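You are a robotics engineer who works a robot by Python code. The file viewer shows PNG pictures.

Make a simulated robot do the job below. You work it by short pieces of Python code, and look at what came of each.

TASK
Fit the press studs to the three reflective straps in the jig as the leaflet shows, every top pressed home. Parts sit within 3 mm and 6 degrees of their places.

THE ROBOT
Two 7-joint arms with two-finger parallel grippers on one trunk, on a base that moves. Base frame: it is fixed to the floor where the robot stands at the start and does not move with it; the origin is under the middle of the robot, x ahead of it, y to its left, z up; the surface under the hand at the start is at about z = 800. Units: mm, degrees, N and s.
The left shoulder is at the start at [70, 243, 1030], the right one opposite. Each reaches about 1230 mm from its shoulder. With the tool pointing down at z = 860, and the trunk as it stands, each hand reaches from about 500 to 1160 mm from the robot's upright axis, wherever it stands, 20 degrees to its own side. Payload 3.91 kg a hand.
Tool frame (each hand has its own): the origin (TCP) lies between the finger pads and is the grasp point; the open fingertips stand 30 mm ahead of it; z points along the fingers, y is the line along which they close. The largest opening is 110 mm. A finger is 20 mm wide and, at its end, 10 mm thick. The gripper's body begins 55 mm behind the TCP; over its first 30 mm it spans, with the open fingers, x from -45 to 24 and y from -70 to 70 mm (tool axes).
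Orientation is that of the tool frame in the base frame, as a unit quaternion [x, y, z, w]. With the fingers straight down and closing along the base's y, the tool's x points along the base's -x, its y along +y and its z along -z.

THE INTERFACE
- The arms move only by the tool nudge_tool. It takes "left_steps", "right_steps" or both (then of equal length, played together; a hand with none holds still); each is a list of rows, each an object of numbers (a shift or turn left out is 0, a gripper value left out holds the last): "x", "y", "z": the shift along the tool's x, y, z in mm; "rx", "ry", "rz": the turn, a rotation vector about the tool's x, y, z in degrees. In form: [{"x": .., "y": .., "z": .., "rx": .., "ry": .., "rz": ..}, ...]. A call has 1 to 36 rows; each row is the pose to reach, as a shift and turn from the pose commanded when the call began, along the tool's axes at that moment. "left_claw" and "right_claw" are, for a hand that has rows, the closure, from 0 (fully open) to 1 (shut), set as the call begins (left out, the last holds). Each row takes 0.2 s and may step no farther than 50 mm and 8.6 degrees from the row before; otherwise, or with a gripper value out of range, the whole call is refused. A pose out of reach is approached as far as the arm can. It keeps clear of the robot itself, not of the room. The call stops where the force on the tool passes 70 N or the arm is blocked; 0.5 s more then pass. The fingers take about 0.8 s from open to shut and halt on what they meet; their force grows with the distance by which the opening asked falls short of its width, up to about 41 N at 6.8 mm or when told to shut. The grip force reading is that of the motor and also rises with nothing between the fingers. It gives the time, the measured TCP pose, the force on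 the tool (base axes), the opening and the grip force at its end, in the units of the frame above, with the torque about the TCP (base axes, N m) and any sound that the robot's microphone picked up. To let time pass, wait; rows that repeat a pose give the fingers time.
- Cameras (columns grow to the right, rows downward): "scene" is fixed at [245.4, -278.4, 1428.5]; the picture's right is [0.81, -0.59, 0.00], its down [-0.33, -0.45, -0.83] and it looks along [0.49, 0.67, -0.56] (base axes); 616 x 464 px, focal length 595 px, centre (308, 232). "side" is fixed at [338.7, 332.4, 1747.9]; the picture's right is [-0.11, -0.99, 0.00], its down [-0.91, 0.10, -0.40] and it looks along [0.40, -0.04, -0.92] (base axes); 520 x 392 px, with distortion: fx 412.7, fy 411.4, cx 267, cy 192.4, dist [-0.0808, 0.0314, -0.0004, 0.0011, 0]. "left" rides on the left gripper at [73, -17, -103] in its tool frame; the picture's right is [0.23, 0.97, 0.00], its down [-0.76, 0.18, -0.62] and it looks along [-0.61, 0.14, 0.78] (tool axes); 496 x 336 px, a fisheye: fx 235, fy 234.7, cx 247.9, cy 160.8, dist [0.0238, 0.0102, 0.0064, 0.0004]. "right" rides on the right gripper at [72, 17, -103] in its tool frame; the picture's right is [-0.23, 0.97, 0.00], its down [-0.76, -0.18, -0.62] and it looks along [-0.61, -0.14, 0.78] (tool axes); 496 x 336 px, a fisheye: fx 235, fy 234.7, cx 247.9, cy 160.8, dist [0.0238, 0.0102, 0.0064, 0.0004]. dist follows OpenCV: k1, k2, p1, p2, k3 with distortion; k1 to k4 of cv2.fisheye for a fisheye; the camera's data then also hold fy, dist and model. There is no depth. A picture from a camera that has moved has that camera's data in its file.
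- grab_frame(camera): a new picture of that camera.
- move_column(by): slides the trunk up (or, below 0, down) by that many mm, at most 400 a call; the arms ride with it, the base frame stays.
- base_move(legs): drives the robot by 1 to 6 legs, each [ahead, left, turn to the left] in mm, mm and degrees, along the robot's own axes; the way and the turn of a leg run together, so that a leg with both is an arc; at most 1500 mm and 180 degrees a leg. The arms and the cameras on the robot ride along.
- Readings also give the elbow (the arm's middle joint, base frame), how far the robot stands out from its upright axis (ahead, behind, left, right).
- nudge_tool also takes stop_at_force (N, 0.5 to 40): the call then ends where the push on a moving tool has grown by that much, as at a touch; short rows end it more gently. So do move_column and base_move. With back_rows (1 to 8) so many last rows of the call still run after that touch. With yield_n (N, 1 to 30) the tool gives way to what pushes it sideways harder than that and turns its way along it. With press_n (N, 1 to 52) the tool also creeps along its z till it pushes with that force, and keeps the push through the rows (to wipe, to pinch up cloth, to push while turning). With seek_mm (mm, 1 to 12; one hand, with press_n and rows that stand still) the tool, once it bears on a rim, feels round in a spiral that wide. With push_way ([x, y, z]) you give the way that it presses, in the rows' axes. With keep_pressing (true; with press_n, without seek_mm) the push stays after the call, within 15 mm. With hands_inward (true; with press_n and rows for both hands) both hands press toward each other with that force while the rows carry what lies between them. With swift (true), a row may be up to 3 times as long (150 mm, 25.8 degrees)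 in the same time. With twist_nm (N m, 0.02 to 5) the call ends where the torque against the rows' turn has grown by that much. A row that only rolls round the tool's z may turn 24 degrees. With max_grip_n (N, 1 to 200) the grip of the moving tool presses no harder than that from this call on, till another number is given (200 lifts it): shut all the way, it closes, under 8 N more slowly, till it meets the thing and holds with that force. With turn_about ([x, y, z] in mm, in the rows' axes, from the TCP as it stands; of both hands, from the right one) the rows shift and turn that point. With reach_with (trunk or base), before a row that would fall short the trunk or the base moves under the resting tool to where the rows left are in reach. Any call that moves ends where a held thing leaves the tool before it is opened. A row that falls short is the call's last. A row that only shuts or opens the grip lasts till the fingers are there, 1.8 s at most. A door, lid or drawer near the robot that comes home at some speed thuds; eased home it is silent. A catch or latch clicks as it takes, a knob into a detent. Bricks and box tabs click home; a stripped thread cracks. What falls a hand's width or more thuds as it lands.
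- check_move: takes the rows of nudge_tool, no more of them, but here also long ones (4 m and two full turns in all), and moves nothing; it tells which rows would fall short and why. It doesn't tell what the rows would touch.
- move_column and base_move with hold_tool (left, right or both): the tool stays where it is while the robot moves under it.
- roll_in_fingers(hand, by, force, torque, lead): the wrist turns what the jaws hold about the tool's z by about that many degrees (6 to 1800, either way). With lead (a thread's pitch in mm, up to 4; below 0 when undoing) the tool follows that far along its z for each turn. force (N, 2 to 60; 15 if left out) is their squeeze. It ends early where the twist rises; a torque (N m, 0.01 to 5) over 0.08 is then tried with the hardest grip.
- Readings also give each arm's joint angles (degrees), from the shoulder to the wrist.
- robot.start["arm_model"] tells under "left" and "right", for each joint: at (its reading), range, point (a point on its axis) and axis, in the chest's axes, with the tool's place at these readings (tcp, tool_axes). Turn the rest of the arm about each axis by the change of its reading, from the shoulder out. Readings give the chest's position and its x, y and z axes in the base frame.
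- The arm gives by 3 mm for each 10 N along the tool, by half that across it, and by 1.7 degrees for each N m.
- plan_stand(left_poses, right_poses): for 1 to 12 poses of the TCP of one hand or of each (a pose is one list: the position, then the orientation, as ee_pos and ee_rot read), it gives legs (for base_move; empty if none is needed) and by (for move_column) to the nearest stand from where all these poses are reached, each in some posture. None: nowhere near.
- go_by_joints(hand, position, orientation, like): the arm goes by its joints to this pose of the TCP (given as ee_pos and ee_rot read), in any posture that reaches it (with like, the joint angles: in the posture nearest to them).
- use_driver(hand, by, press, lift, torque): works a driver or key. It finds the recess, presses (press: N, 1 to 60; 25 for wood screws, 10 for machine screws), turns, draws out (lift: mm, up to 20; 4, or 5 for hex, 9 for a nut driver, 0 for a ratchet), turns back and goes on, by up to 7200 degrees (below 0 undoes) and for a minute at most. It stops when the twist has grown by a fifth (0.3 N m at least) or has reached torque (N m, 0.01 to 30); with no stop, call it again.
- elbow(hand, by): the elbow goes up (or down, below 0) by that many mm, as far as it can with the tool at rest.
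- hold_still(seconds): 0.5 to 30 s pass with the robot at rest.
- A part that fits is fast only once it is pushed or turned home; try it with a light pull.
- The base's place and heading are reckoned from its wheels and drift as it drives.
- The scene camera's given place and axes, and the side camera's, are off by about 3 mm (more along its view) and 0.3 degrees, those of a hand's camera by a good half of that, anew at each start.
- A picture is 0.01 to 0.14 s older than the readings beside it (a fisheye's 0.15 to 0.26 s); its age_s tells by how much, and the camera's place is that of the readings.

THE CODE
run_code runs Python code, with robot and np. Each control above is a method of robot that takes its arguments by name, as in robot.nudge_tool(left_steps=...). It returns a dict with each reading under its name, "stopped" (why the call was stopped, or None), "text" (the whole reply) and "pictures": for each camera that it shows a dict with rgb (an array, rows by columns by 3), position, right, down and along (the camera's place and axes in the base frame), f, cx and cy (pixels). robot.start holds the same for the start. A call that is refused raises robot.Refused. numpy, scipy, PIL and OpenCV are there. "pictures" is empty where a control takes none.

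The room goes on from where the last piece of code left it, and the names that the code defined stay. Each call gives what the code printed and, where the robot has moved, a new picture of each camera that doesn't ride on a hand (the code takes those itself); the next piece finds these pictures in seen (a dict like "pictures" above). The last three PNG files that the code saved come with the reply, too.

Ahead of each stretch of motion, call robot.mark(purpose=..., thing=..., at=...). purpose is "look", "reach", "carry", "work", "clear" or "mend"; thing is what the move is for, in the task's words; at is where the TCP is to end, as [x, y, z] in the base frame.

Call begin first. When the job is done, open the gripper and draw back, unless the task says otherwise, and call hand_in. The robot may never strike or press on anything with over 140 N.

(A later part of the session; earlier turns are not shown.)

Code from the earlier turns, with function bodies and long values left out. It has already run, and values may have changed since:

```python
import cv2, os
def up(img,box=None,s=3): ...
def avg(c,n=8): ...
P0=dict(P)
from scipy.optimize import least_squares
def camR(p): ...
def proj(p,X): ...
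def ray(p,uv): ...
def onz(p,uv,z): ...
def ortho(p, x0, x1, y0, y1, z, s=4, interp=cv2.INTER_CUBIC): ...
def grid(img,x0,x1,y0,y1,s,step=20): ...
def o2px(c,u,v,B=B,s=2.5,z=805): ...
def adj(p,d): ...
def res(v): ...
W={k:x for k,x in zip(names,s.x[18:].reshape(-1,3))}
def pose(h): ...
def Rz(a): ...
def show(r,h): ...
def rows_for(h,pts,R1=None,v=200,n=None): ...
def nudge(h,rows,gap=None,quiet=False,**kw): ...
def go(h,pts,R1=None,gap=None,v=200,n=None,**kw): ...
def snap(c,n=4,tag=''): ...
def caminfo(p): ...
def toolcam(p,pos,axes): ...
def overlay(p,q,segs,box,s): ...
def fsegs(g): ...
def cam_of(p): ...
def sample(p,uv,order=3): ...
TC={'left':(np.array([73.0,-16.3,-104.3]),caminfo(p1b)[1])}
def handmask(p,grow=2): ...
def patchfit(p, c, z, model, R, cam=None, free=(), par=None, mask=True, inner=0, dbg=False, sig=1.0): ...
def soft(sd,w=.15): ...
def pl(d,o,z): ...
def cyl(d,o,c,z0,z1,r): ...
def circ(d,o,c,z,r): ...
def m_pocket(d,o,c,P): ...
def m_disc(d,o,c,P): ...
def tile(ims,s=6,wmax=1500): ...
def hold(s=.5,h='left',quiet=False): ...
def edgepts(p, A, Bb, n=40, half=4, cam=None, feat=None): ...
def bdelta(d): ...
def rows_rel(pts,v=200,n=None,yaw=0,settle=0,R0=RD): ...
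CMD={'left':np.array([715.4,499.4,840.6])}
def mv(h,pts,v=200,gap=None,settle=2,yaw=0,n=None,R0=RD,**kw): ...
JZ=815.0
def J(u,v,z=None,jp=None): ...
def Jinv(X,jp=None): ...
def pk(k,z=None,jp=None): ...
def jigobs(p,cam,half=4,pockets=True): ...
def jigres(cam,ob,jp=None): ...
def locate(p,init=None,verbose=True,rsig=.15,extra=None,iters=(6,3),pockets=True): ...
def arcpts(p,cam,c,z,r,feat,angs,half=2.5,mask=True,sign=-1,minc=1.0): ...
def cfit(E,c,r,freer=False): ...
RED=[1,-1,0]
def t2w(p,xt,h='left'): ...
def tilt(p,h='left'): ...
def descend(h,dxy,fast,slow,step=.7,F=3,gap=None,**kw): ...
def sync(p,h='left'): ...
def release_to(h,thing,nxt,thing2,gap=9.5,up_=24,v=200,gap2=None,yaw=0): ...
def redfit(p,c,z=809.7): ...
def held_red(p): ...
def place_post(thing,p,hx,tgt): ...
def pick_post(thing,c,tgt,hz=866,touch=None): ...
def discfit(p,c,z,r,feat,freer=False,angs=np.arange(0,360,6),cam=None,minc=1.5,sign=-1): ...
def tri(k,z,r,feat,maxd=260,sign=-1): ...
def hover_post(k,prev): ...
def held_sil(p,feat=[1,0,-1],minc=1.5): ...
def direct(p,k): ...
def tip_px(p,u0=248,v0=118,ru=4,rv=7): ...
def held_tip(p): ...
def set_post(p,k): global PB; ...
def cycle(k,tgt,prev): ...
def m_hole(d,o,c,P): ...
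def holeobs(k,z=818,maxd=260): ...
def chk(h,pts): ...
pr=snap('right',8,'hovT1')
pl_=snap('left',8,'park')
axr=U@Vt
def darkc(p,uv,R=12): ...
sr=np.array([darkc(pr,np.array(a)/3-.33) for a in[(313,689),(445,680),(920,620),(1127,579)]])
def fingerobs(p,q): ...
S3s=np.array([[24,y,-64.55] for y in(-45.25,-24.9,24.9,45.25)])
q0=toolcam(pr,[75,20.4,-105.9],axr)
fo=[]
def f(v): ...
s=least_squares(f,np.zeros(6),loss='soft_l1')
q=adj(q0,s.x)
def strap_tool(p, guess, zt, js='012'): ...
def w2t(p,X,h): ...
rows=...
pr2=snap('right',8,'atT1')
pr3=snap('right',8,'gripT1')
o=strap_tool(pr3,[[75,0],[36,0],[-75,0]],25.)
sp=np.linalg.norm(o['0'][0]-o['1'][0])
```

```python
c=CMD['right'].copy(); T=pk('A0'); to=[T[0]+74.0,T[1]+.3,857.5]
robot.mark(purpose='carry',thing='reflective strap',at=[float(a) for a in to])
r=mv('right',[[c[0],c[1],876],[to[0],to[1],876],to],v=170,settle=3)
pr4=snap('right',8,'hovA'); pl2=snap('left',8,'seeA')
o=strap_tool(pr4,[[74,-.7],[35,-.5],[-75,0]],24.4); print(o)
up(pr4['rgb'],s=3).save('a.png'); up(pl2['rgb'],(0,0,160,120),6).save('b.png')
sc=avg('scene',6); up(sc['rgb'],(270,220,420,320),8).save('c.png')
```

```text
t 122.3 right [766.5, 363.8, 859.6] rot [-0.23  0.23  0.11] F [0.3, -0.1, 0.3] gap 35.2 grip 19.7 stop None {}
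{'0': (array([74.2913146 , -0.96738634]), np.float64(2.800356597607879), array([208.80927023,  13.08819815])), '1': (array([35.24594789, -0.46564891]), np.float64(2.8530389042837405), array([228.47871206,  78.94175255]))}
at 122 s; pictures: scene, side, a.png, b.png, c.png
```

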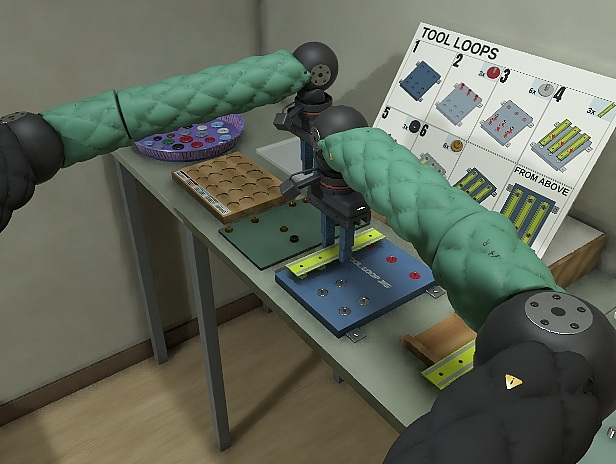

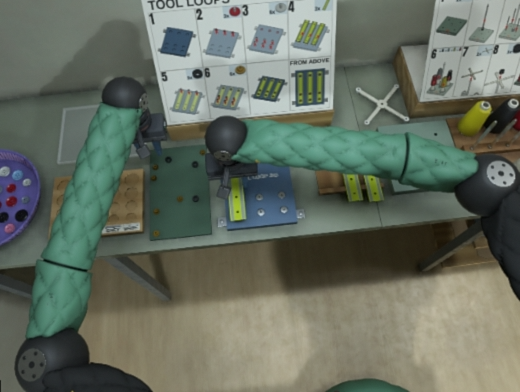

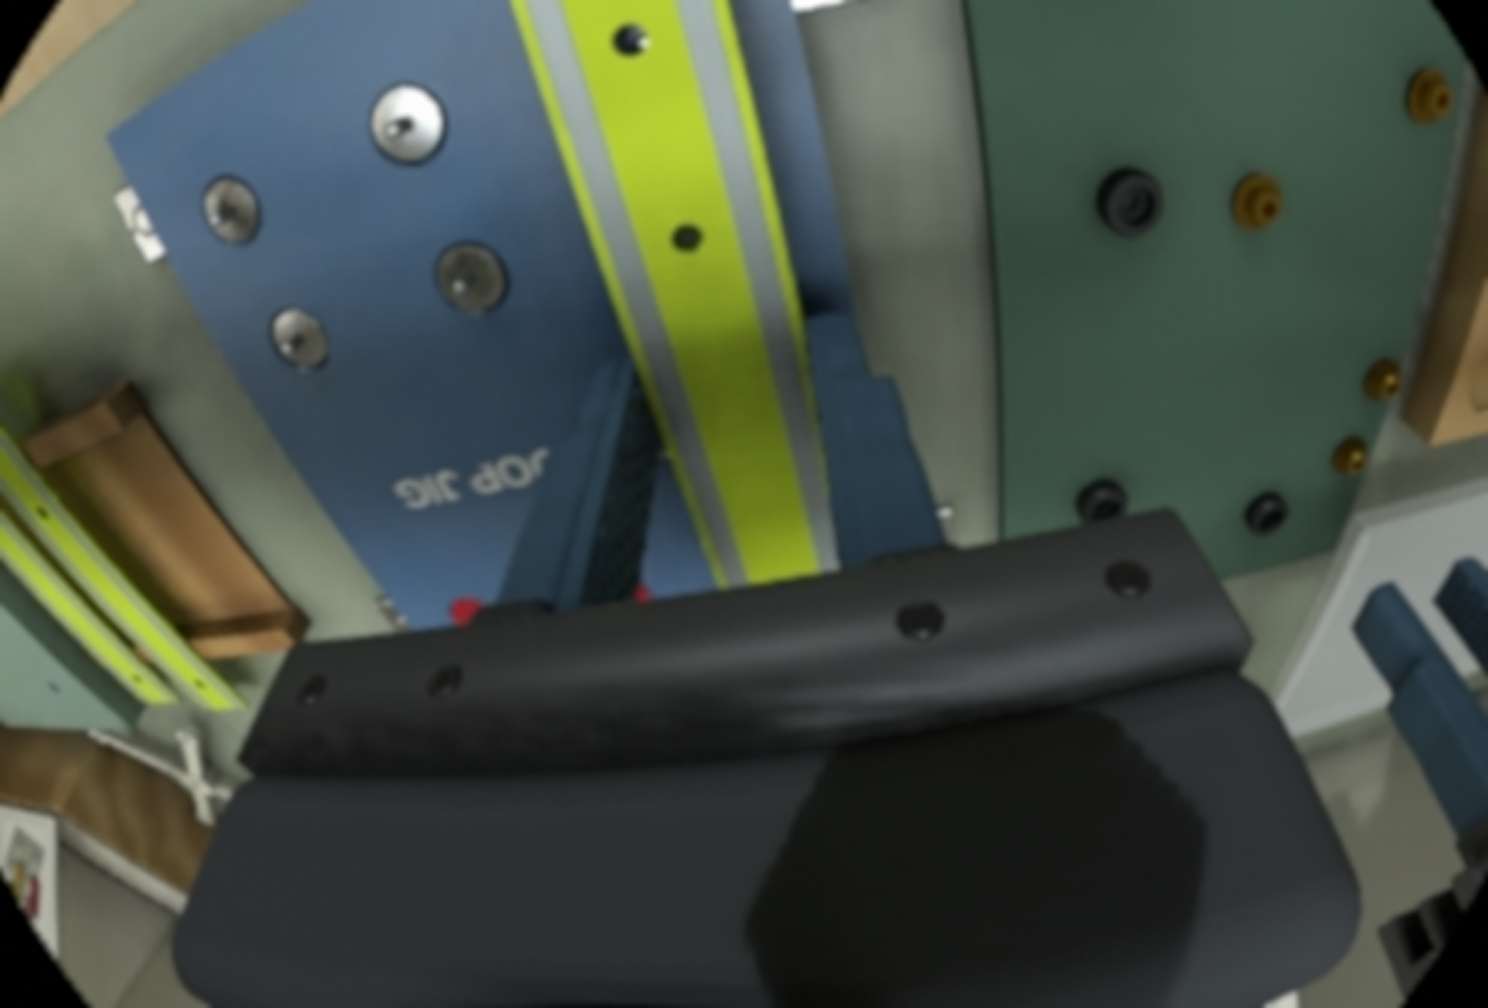

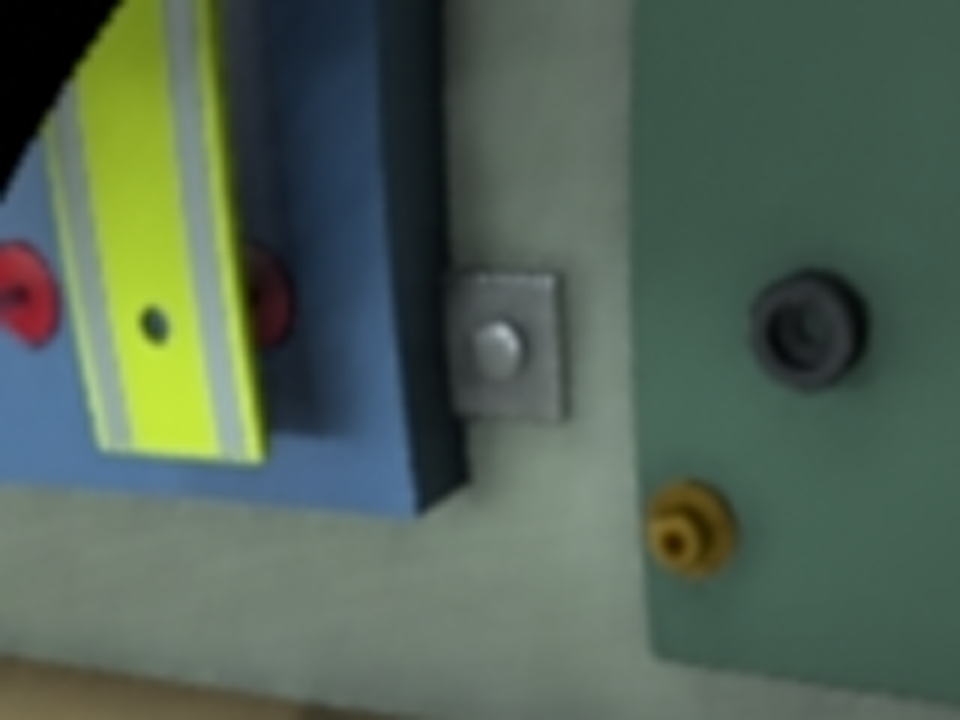

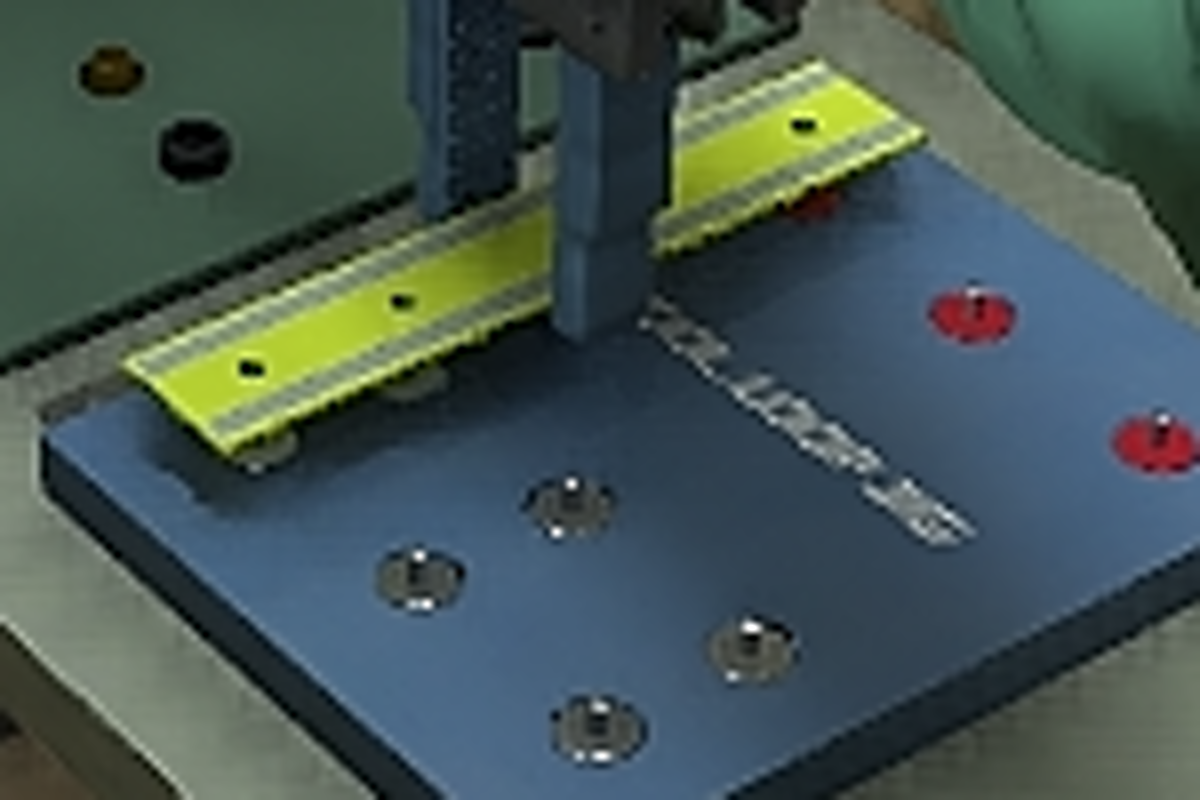

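```python
def yellowmask(p,g=3):
    I=p['rgb'].astype(int); m=((I[...,1]-I[...,2])>35)&(I[...,1]>I[...,0])
    m=cv2.morphologyEx(m.astype(np.uint8),cv2.MORPH_CLOSE,np.ones((17,17),np.uint8))
    return cv2.dilate(m,np.ones((2*g+1,)*2,np.uint8))>0
def locate2(p,rings=(),rsig=.15,verbose=True):
    p['_m']=handmask(p)|yellowmask(p)
    locate(p,verbose=False,pockets=False,iters=(8,4,3),rsig=rsig)
    ob=[]
    for k in rings:
        v,e,n=discfit(p,pk(k),JZ,9.4,[-1,0,1],True,sign=1)
        if v is not None and n>45 and e<.4: ob.append((k,proj(p['fit'],np.r_[v[:2],JZ]))); 
        if verbose and v is not None: print('   ring',k,np.round(v[:2]-pk(k)[:2],2),round(v[2],2),round(e,2),n)
    ex=(lambda cam: jigres(cam,ob)*.6) if ob else None
    locate(p,init=p['d'],pockets=False,iters=(3,),extra=ex,rsig=rsig,verbose=verbose)
    p['_m']=handmask(p)
locate2(pr4,['B0','B1','C0','C1']); print(t2w(pr4,[0,0,0],'right'),tilt(pr4,'right'))
def strap_lines(p,zt=24.4):
    qt=toolcam(p,*TC['right']); pp=dict(p); pp['_m']=handmask(p); out=[]
    for y in(-9.3,9.3):
        e=edgepts(pp,[76,y-.4,zt],[-50,y-.4,zt],60,3,qt,feat=[0,1,-1]); X=onz(qt,e,zt); co=np.polyfit(X[:,0],X[:,1],1)
        out.append(co); print('   stripe',len(X),np.round([np.degrees(co[0]),co[1]],2),'sd',round(float(np.std(np.polyval(co,X[:,0])-X[:,1])),2))
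    return out
o3=strap_lines(pr3); o4=strap_lines(pr4)
co=(o4[0]+o4[1])/2
for j,x in zip('012',(74.25,35.25,-75.6)):
    X=t2w(pr4,[x,np.polyval(co,x),24.4],'right'); print(j,np.round(X,2),np.round(pk('A'+j)+[0,-.2,0]-X,2))
locate2(pl2)
X2=t2w(pr4,[-75.6,np.polyval(co,-75.6),24.4],'right')
o=patchfit(pl2,X2,X2[2],m_hole,7,par=dict(z=X2[2],r=2.8),sig=.8); print('far hole by left cam',o['c']-X2[:2],pl2['fit']['position'])
print(discfit(pl_ if 'fit' in pl_ else (locate2(pl_) or pl_),pk('A2'),815,8.72,RED)[0]-pk('A2')[:2])
up(pr4['rgb'],(185,0,255,100),12).save('a.png')
```

```text
ring B0 [-0.46 -0.29] 9.1 0.09 60
   ring B1 [-0.26 -0.48] 8.85 0.1 60
   ring C0 [-0.25 -0.7 ] 8.79 0.15 60
   ring C1 [-0.4 -0.5] 9.0 0.21 60
hovA corr [-4.43  2.92  2.38 -0.16  0.04 -0.08] rms 0.48 [('fr', 23), ('lf', 21), ('rt', 56)]
[767.06200258 362.96859158 859.00958116] [-0.54  0.11 -0.46]
   stripe 58 [-0.34 -9.63] sd 0.05
   stripe 58 [-0.36  9.2 ] sd 0.03
   stripe 58 [-0.34 -9.64] sd 0.04
   stripe 58 [-0.36  9.21] sd 0.04
0 [692.76 362.66 834.76] [  1.2    0.44 -19.76]
1 [731.76 362.59 834.68] [  1.19   0.68 -19.68]
2 [842.61 362.38 834.46] [  1.19   1.37 -19.46]
seeA corr [ 0.55 -0.37  0.6  -0.   -0.02 -0.02] rms 0.1 [('bk', 33), ('lf', 24)]
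far hole by left cam [ 0.01252239 -0.56637041] [788.74748058 544.03024198 996.09925989]
park corr [ 0.61 -0.21  0.49  0.   -0.01 -0.01] rms 0.09 [('bk', 35), ('lf', 24)]
[-0.13467946 -0.71439921]
at 122 s; pictures: a.png
```

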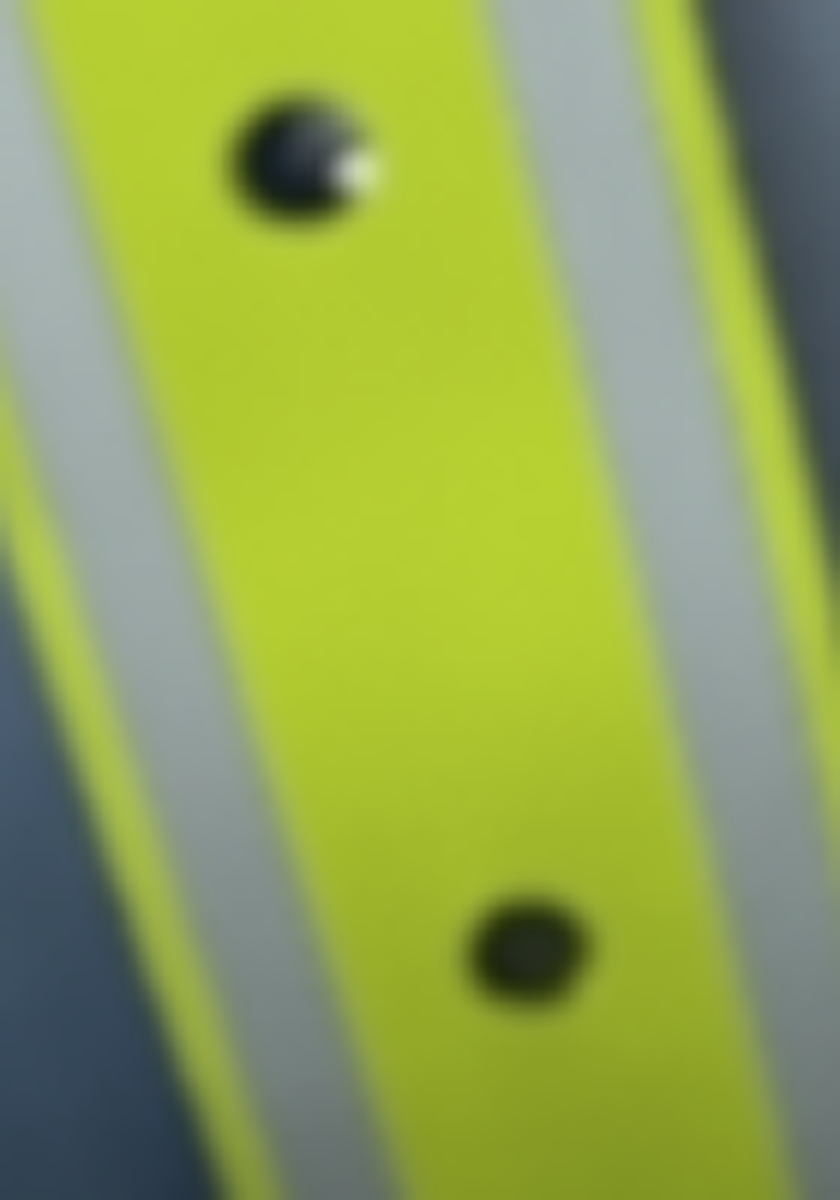

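```python
CMD['right']=t2w(pr4,[0,0,0],'right')
def lower_strap(dxy,yaw,hgt):
    robot.mark(purpose='carry',thing='reflective strap',at=[float(a) for a in CMD['right']+[dxy[0],dxy[1],-hgt]])
    zs=[1.0,3.0]+list(np.arange(5,hgt-1.5,1.6)); zs+=list(np.arange(zs[-1]+.9,hgt+3,.8))
    rows=[dict(bdelta([dxy[0]*min(1,(i+1)*.6),dxy[1]*min(1,(i+1)*.6),-z]),rz=-yaw*min(1,(i+1)*.6)) for i,z in enumerate(zs)]
    r=nudge('right',rows,stop_at_force=3)
    print([round(z,1) for z in zs]); CMD['right']+=[dxy[0],dxy[1],-hgt]
    q=snap('right',8,'lowered'); return q
q=lower_strap([1.1,1.0],.15,14.1)
locate2(q); print(t2w(q,[0,0,0],'right'),tilt(q,'right')); strap_lines(q)
up(q['rgb'],s=3).save('a.png')
pl3=snap('left',6,'seeA'); up(pl3['rgb'],(0,0,110,110),7).save('b.png')
sc=avg('scene',6); up(sc['rgb'],(270,220,420,320),8).save('c.png')
```

```text
t 125.2 right [767.8, 363.8, 845.6] rot [-0.23  0.23  0.11] F [0.4, 0.4, -1.0] gap 35.2 grip 19.0 stop stopped in row 12 (right hand): the force on the tool changed by as much as was asked; the commanded pose now lies on the row's line, as far along as the tool got {}
[1.0, 3.0, np.float64(5.0), np.float64(6.6), np.float64(8.2), np.float64(9.8), np.float64(11.4), np.float64(12.3), np.float64(13.1), np.float64(13.9), np.float64(14.7), np.float64(15.5), np.float64(16.3), np.float64(17.1)]
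lowered corr [-4.01  2.57  3.18 -0.   -0.09 -0.05] rms 0.33 [('fr', 23), ('lf', 20), ('rt', 52)]
[768.02767746 362.59787452 846.07447291] [-0.31  0.16 -0.41]
   stripe 58 [-0.32 -9.65] sd 0.05
   stripe 58 [-0.36  9.21] sd 0.03
at 125 s; pictures: scene, side, a.png, b.png, c.png
```

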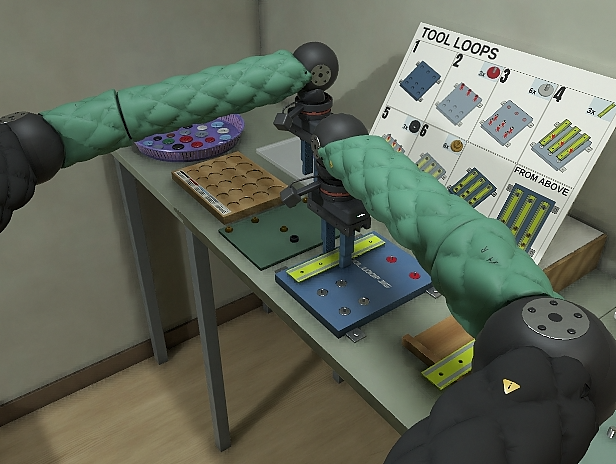

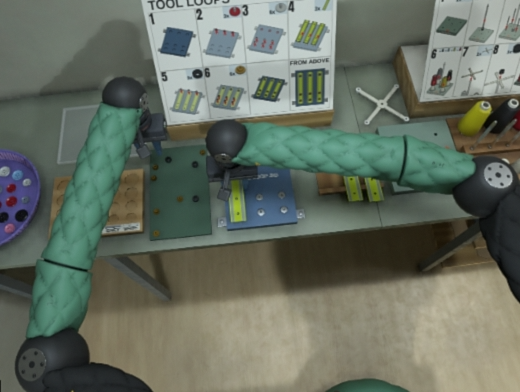

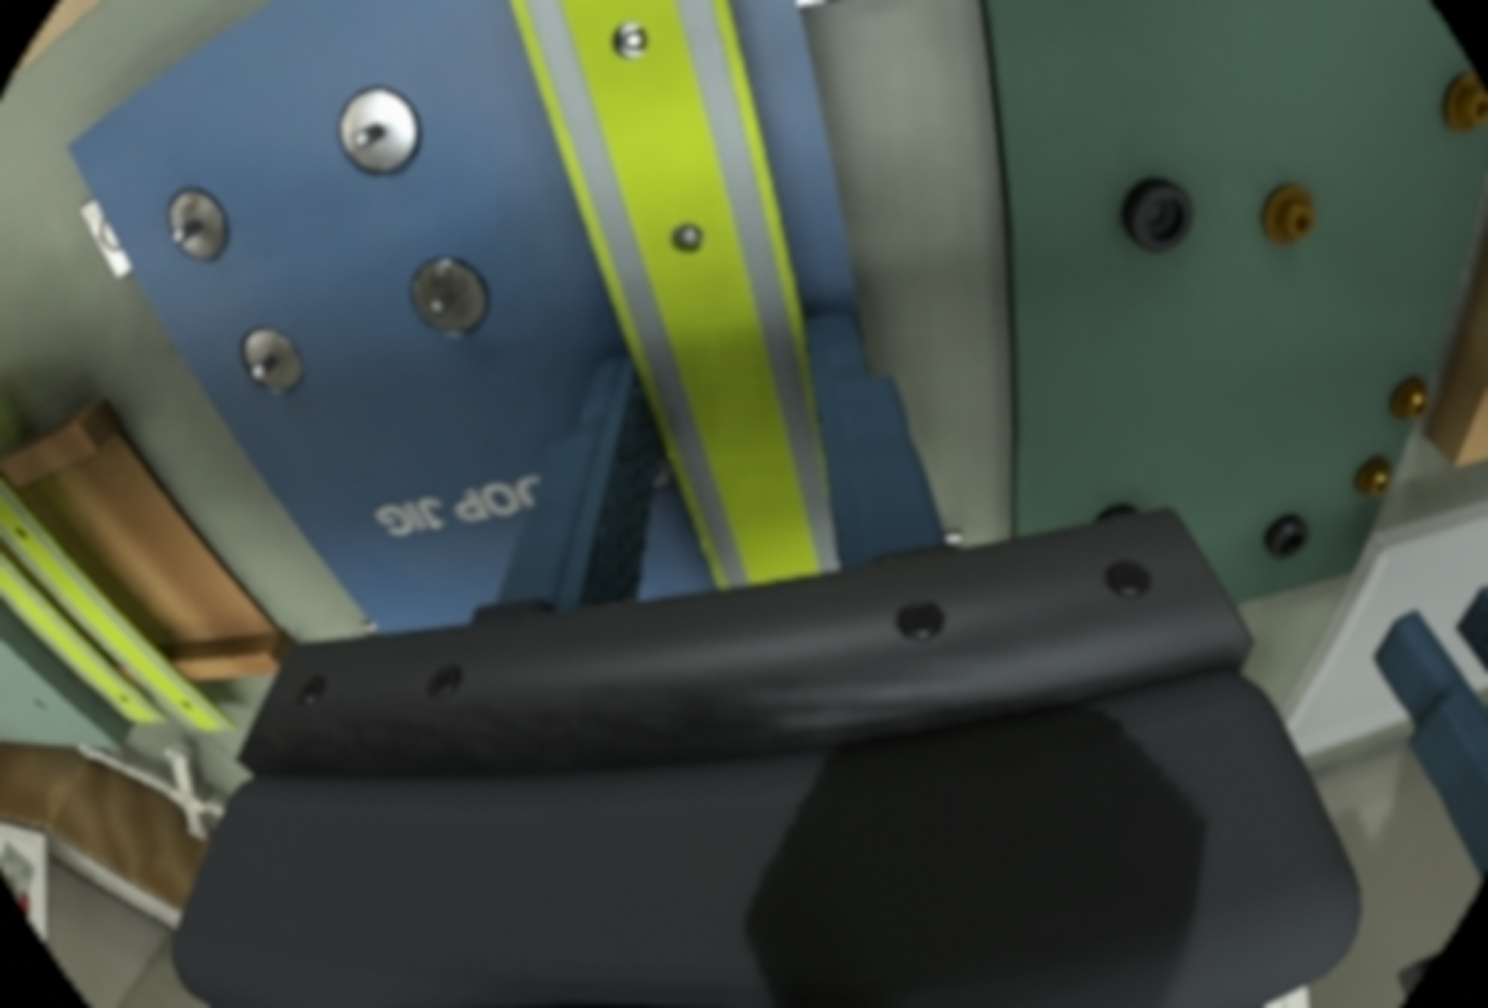

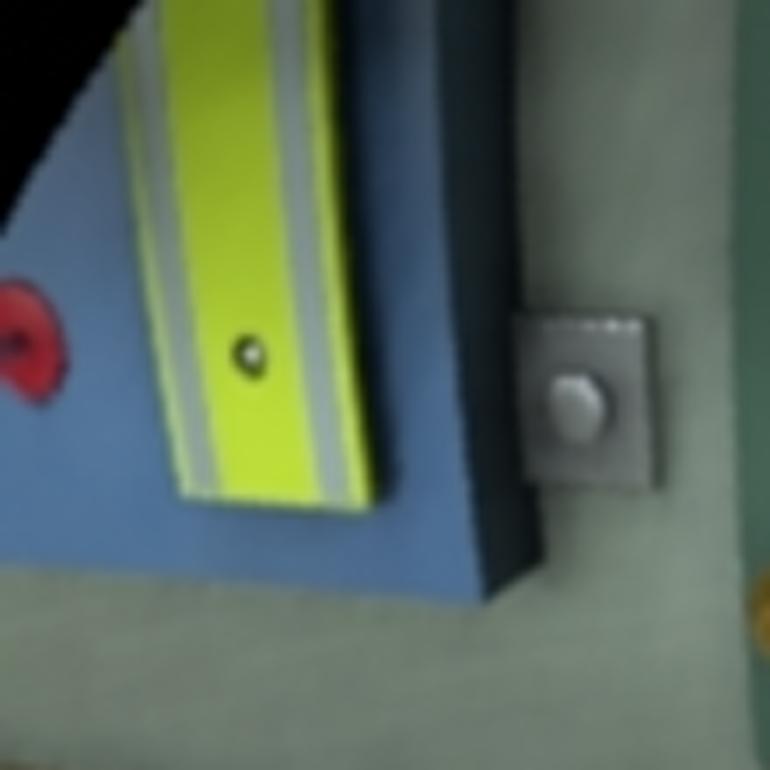

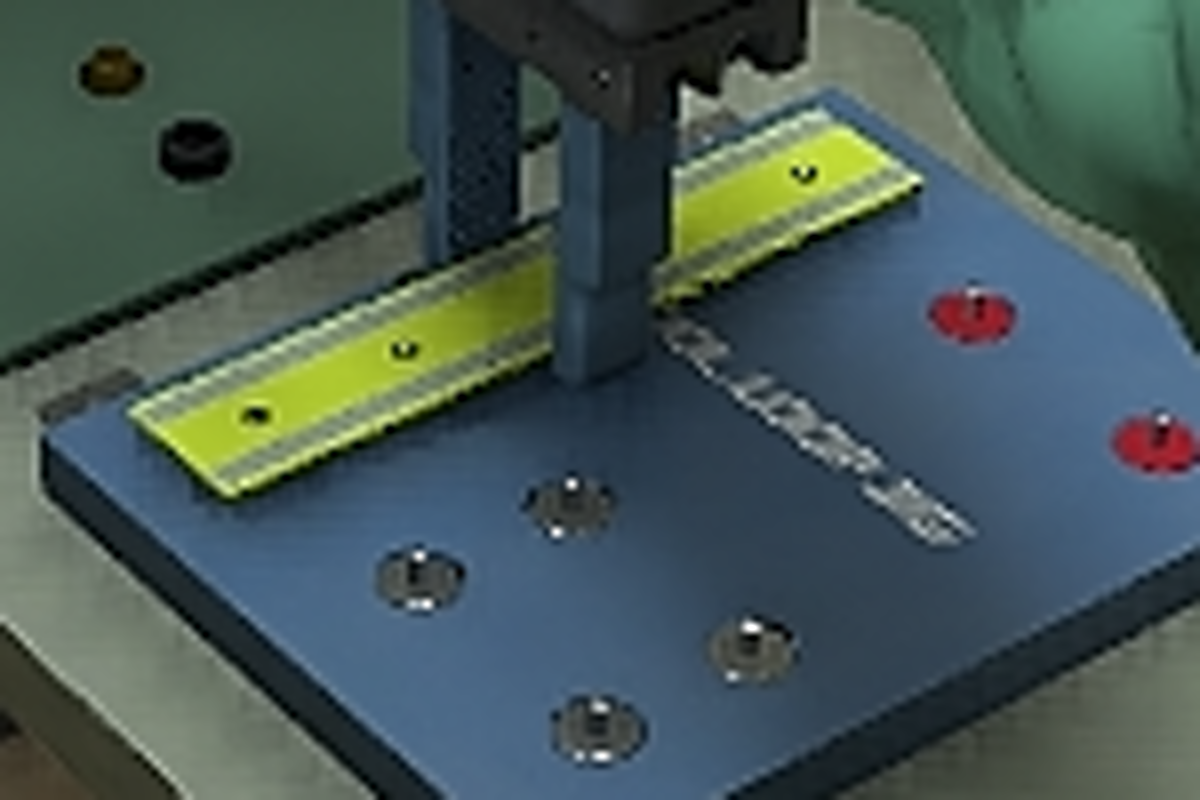

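```python
CMD['right']=t2w(q,[0,0,0],'right')
r=release_to('right','reflective strap',[793.3,74.5,866],'reflective strap',gap=44,up_=30)
pr5=snap('right',8,'hovT2'); print(pr5['position']-CMD['right'])
def strap_find(p,zt,y0=0,x0=0):
    for it in range(2):
        o=strap_tool(p,[[75+x0,y0],[36+x0,y0],[-75+x0,y0]],zt)
        if '0' in o and '1' in o:
            far='2' if '2' in o else '1'; sp=np.linalg.norm(o['0'][0]-o[far][0]); H=zt-TC['right'][0][2]
            zt=H*{'1':39,'2':149.85}[far]/sp+TC['right'][0][2]; y0=o['1'][0][1]; x0=o['0'][0][0]-75
    print('   strap top z',round(zt,2),{j:np.round(v[0],2) for j,v in o.items()}); return zt,o
zt,o=strap_find(pr5,49,-1.5)
up(pr5['rgb'],s=3).save('a.png')
pl3=snap('left',6,'seeA'); up(pl3['rgb'],(0,0,110,110),7).save('b.png')
sc=avg('scene',6); up(sc['rgb'],(270,220,420,320),8).save('c.png')
```

```text
t 129.1 right [794.4, 76.5, 866.6] rot [-0.23  0.11  0.11] F [-0.5, -0.9, 0.0] gap 44.1 grip 0.1 stop None {}
[-70.2  18.8 103.2]
   strap top z 48.0 {'0': array([76.14, -2.32]), '1': array([37.14, -1.83])}
at 129 s; pictures: scene, side, a.png, b.png, c.png
```

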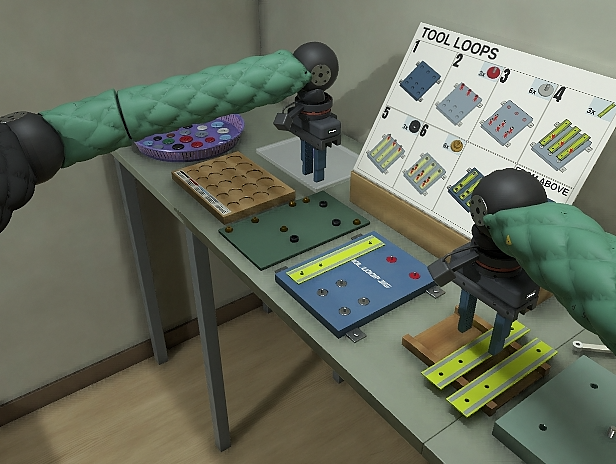

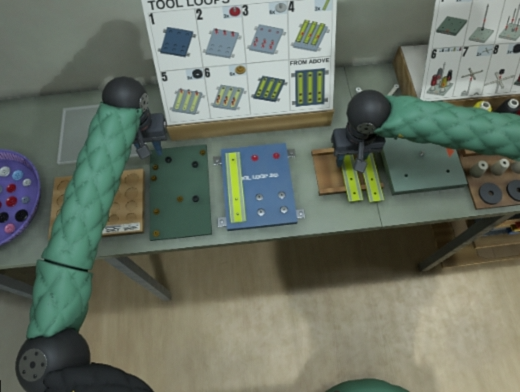

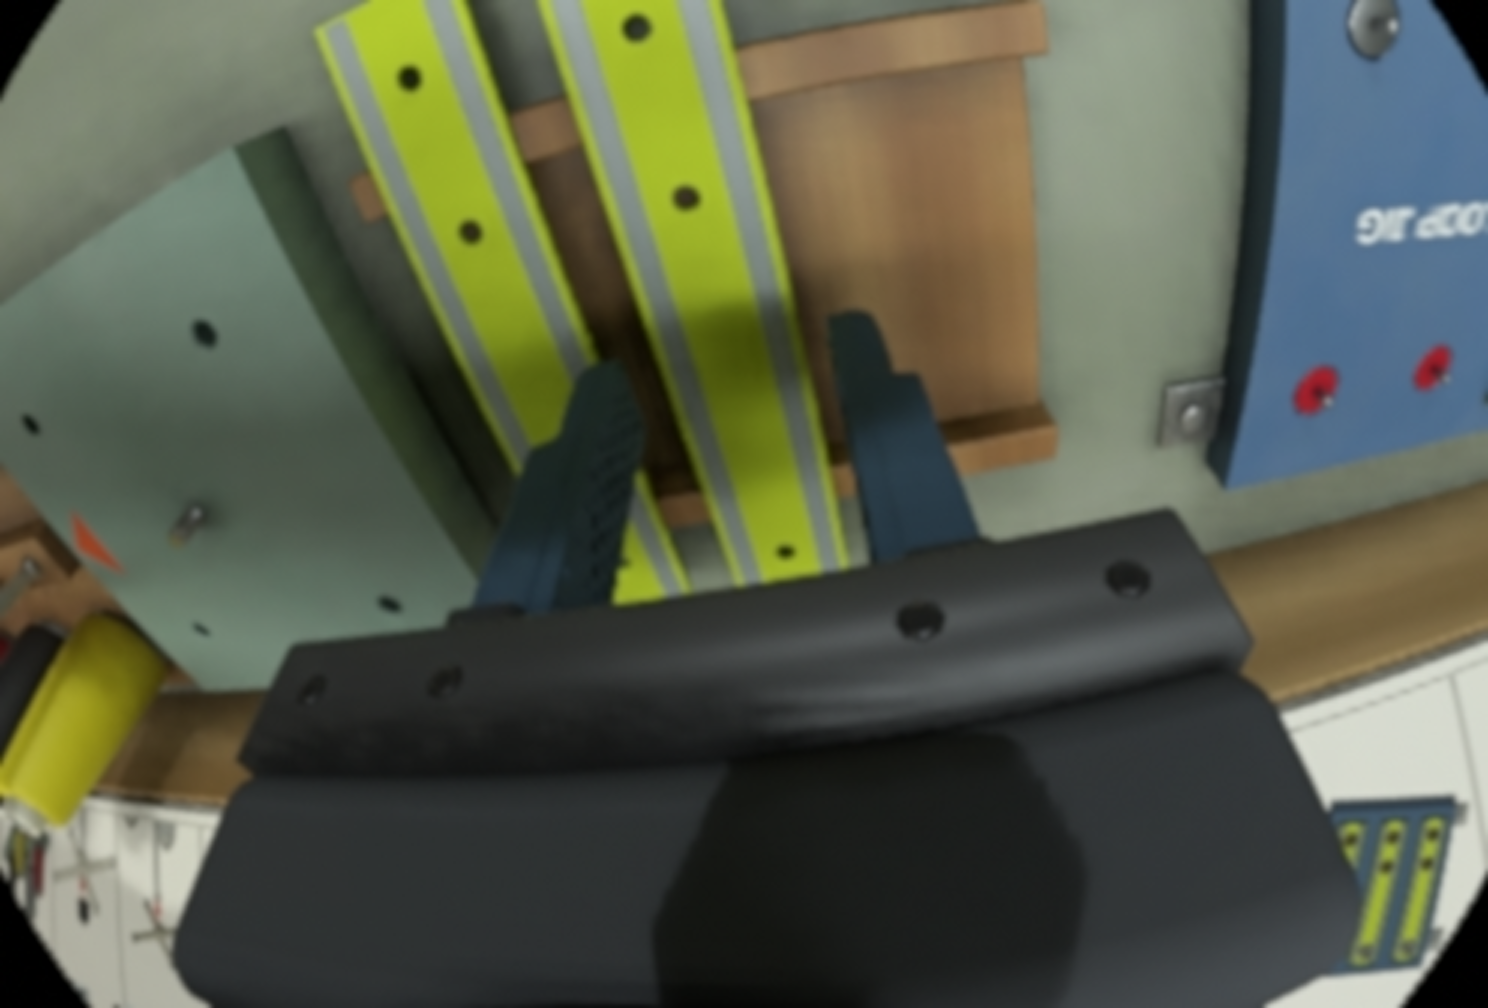

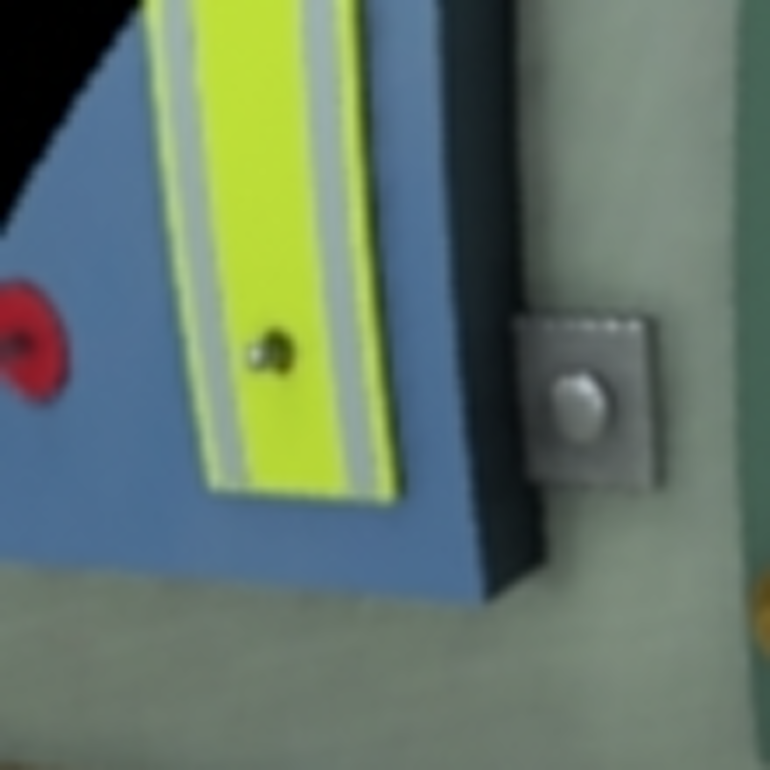

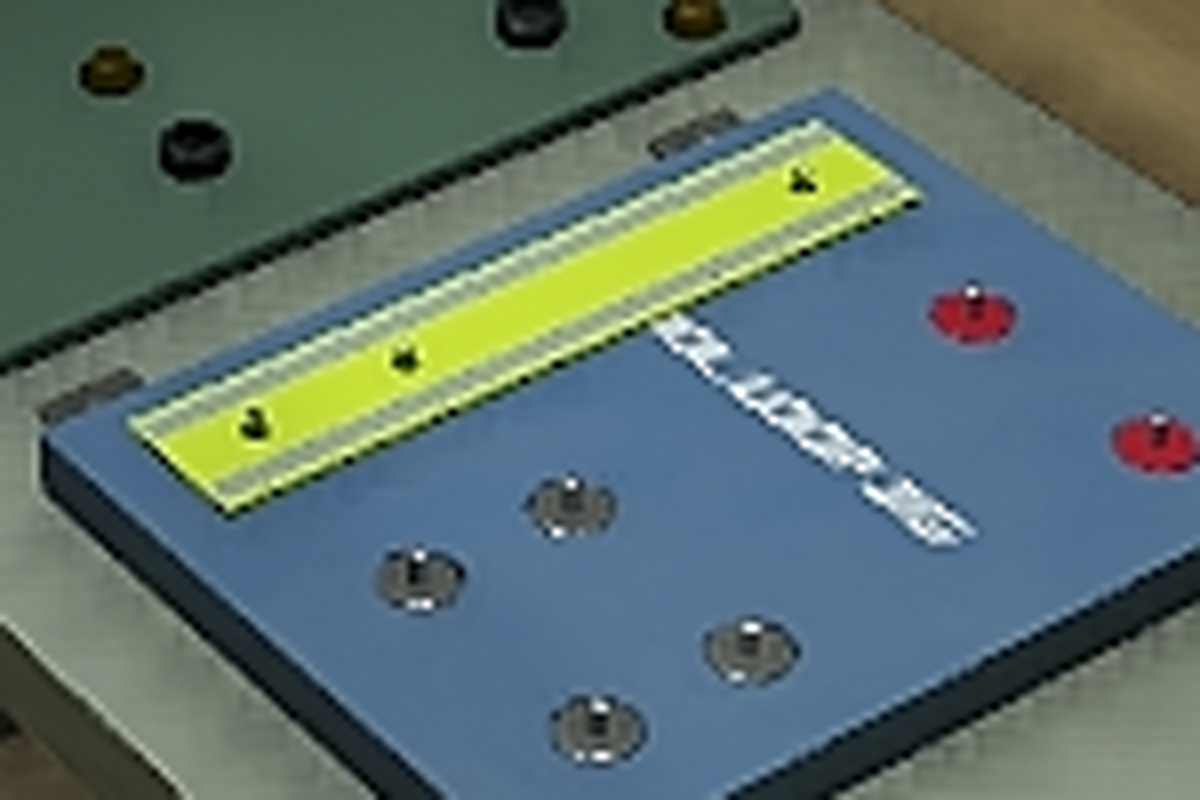

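```python
def grip_strap(dxy,hgt):
    robot.mark(purpose='reach',thing='reflective strap',at=[float(a) for a in CMD['right']+[dxy[0],dxy[1],-hgt]])
    zs=list(np.linspace(0,hgt-5,5)[1:])+[hgt-2,hgt]
    rows=[bdelta([dxy[0]*min(1,(i+1)*.5),dxy[1]*min(1,(i+1)*.5),-z]) for i,z in enumerate(zs)]
    r=nudge('right',rows,stop_at_force=4); CMD['right']+=[dxy[0],dxy[1],-hgt]
    if r['stopped']: return None
    r=nudge('right',[dict(x=0)]*2,gap=0,max_grip_n=22)
    p=snap('right',8,'gripT'); zt,o=strap_find(p,25); return p,zt,o,r['right_finger_gap']
def carry_strap(col,o):
    c=CMD['right'].copy(); T=pk(col+'0'); to=[T[0]+o['0'][0][0]+.6,T[1]+.8,856.5]
    robot.mark(purpose='carry',thing='reflective strap',at=[float(a) for a in to])
    r=mv('right',[[c[0],c[1],876],[to[0],to[1],876],to],v=170,settle=3)
    return snap('right',8,'hov'+col)
def strap_err(p,col,zt,x0):
    ls=strap_lines(p,zt); co=(ls[0]+ls[1])/2; E=[]
    for j,x in zip('012',(x0,x0-39,x0-149.85)):
        X=t2w(p,[x,np.polyval(co,x),zt],'right'); E.append(pk(col+j)+[0,-.25,0]-X); print('  ',j,np.round(E[-1],2))
    return np.array(E)
out=grip_strap([-1.2,.7],22.8)
p,zt,o,g=out
if 34<g<37 and 23<zt<27:
    pr6=carry_strap('B',o); zt2,o2=strap_find(pr6,zt)
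    locate2(pr6,['C0','C1']); E=strap_err(pr6,'B',zt,o['0'][0][0]); print(tilt(pr6,'right'))
    up(pr6['rgb'],s=3).save('a.png')
```

```text
t 130.6 right [792.1, 76.7, 845.4] rot [-0.23  0.11  0.11] F [0.4, 0.0, -0.1] gap 44.1 grip 0.1 stop None {}
t 131.8 right [792.4, 77.9, 845.4] rot [-0.23  0.23  0.23] F [-1.1, -0.1, 0.9] gap 35.2 grip 19.2 stop None {}
   strap top z 26.41 {'0': array([74.57, -0.4 ]), '1': array([35.57, -0.25])}
t 135.1 right [770.0, 311.1, 856.7] rot [0.   0.11 0.11] F [-0.1, -0.8, -0.4] gap 35.2 grip 19.4 stop None {}
   strap top z 24.39 {'0': array([75.25, -0.9 ]), '1': array([ 3.626e+01, -2.000e-02])}
   ring C0 [ 3.94 -0.46] 9.06 0.14 60
   ring C1 [ 3.71 -0.34] 8.76 0.12 60
hovB corr [-3.79  2.89  2.32 -0.1  -0.1  -0.02] rms 0.37 [('lf', 43), ('rt', 48)]
   stripe 59 [-0.16 -9.58] sd 0.04
   stripe 59 [-0.17  9.22] sd 0.03
   0 [ -0.57  -2.12 -15.7 ]
   1 [ -0.57  -1.9  -15.75]
   2 [ -0.57  -1.27 -15.86]
[-0.29 -0.06 -0.24]
at 135 s; pictures: scene, side, a.png
```

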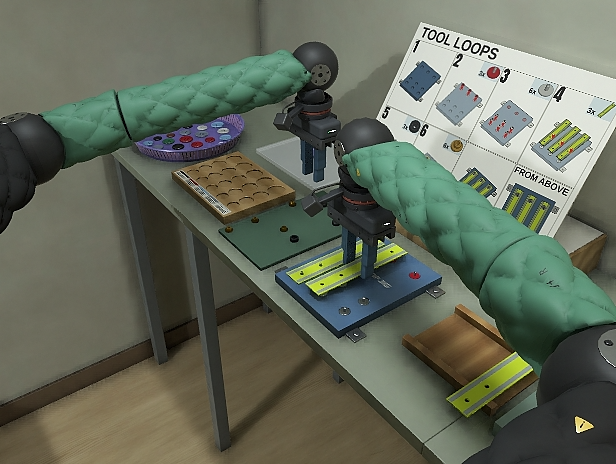

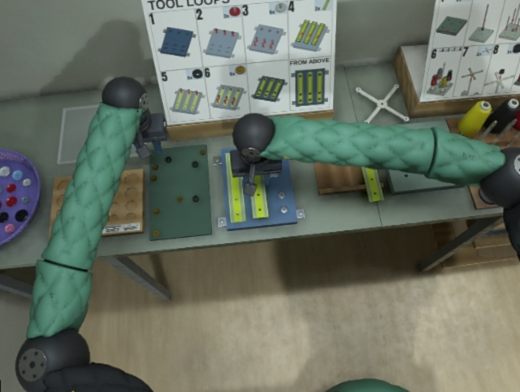

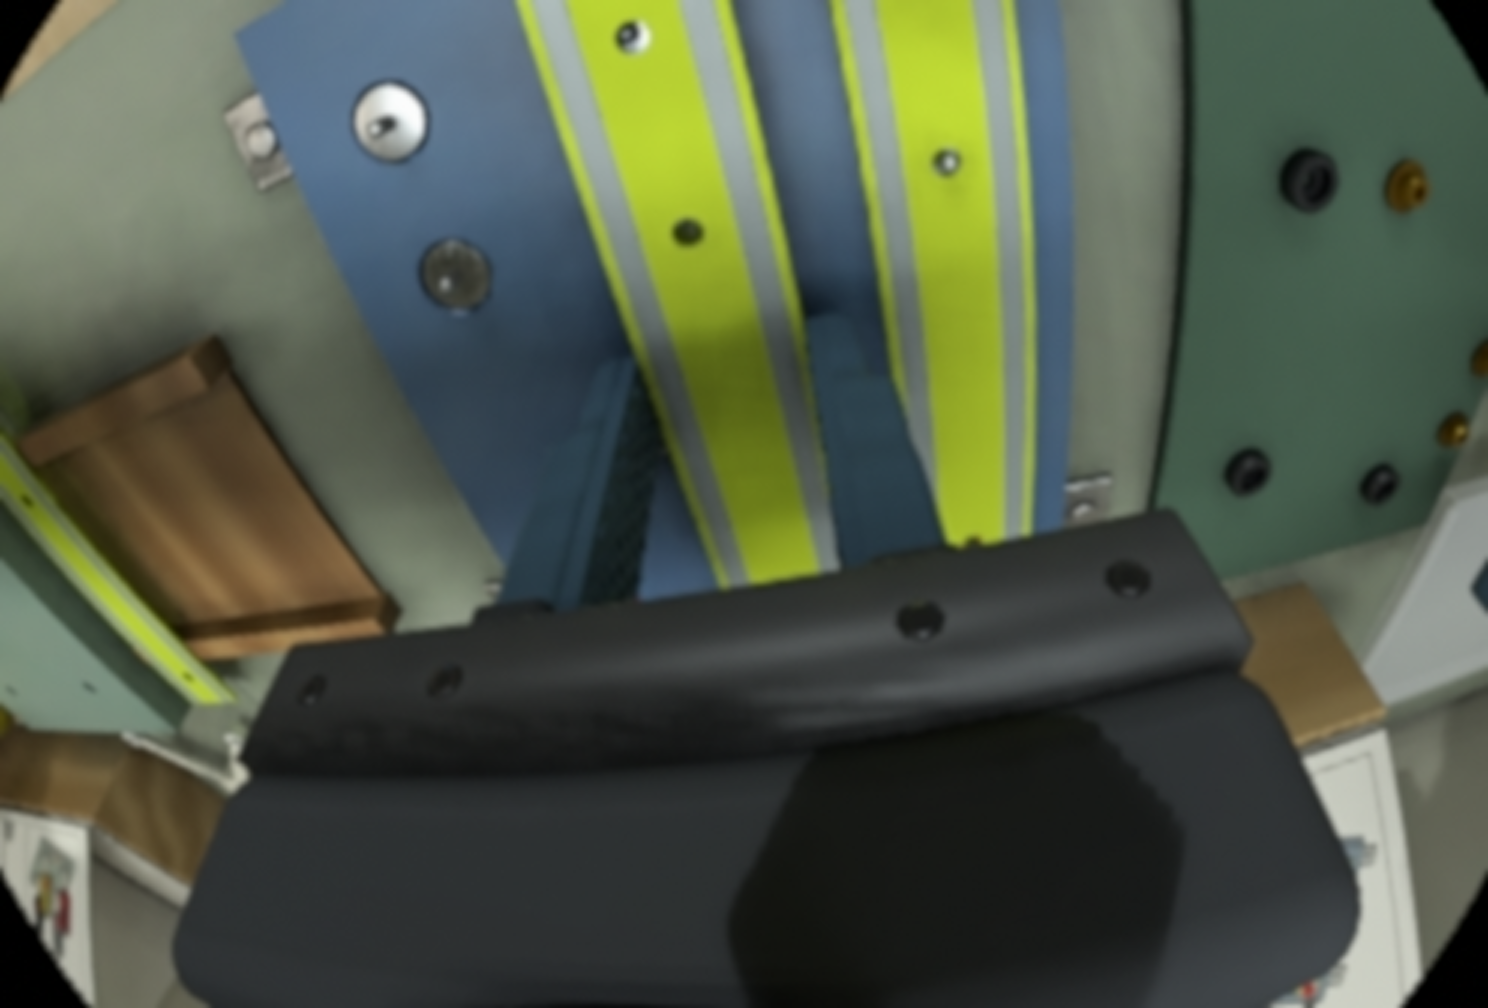

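```python
CMD['right']=t2w(pr6,[0,0,0],'right')
q=lower_strap([-.8,-1.6],.3,15.75-3.6-.5)
strap_lines(q,zt)
up(q['rgb'],s=3).save('a.png')
pl3=snap('left',6,'seeB'); up(pl3['rgb'],(0,0,110,110),7).save('b.png')
sc=avg('scene',6); up(sc['rgb'],(270,220,420,320),8).save('c.png')
```

```text
t 137.6 right [768.3, 308.9, 845.2] rot [0.   0.11 0.57] F [0.0, -0.1, 0.8] gap 35.2 grip 19.1 stop stopped in row 10 (right hand): the force on the tool changed by as much as was asked; the commanded pose now lies on the row's line, as far along as the tool got {}
[1.0, 3.0, np.float64(5.0), np.float64(6.6), np.float64(8.2), np.float64(9.8), np.float64(10.7), np.float64(11.5), np.float64(12.3), np.float64(13.1), np.float64(13.9)]
   stripe 59 [-0.18 -9.57] sd 0.04
   stripe 59 [-0.17  9.22] sd 0.03
at 138 s; pictures: scene, side, a.png, b.png, c.png
```

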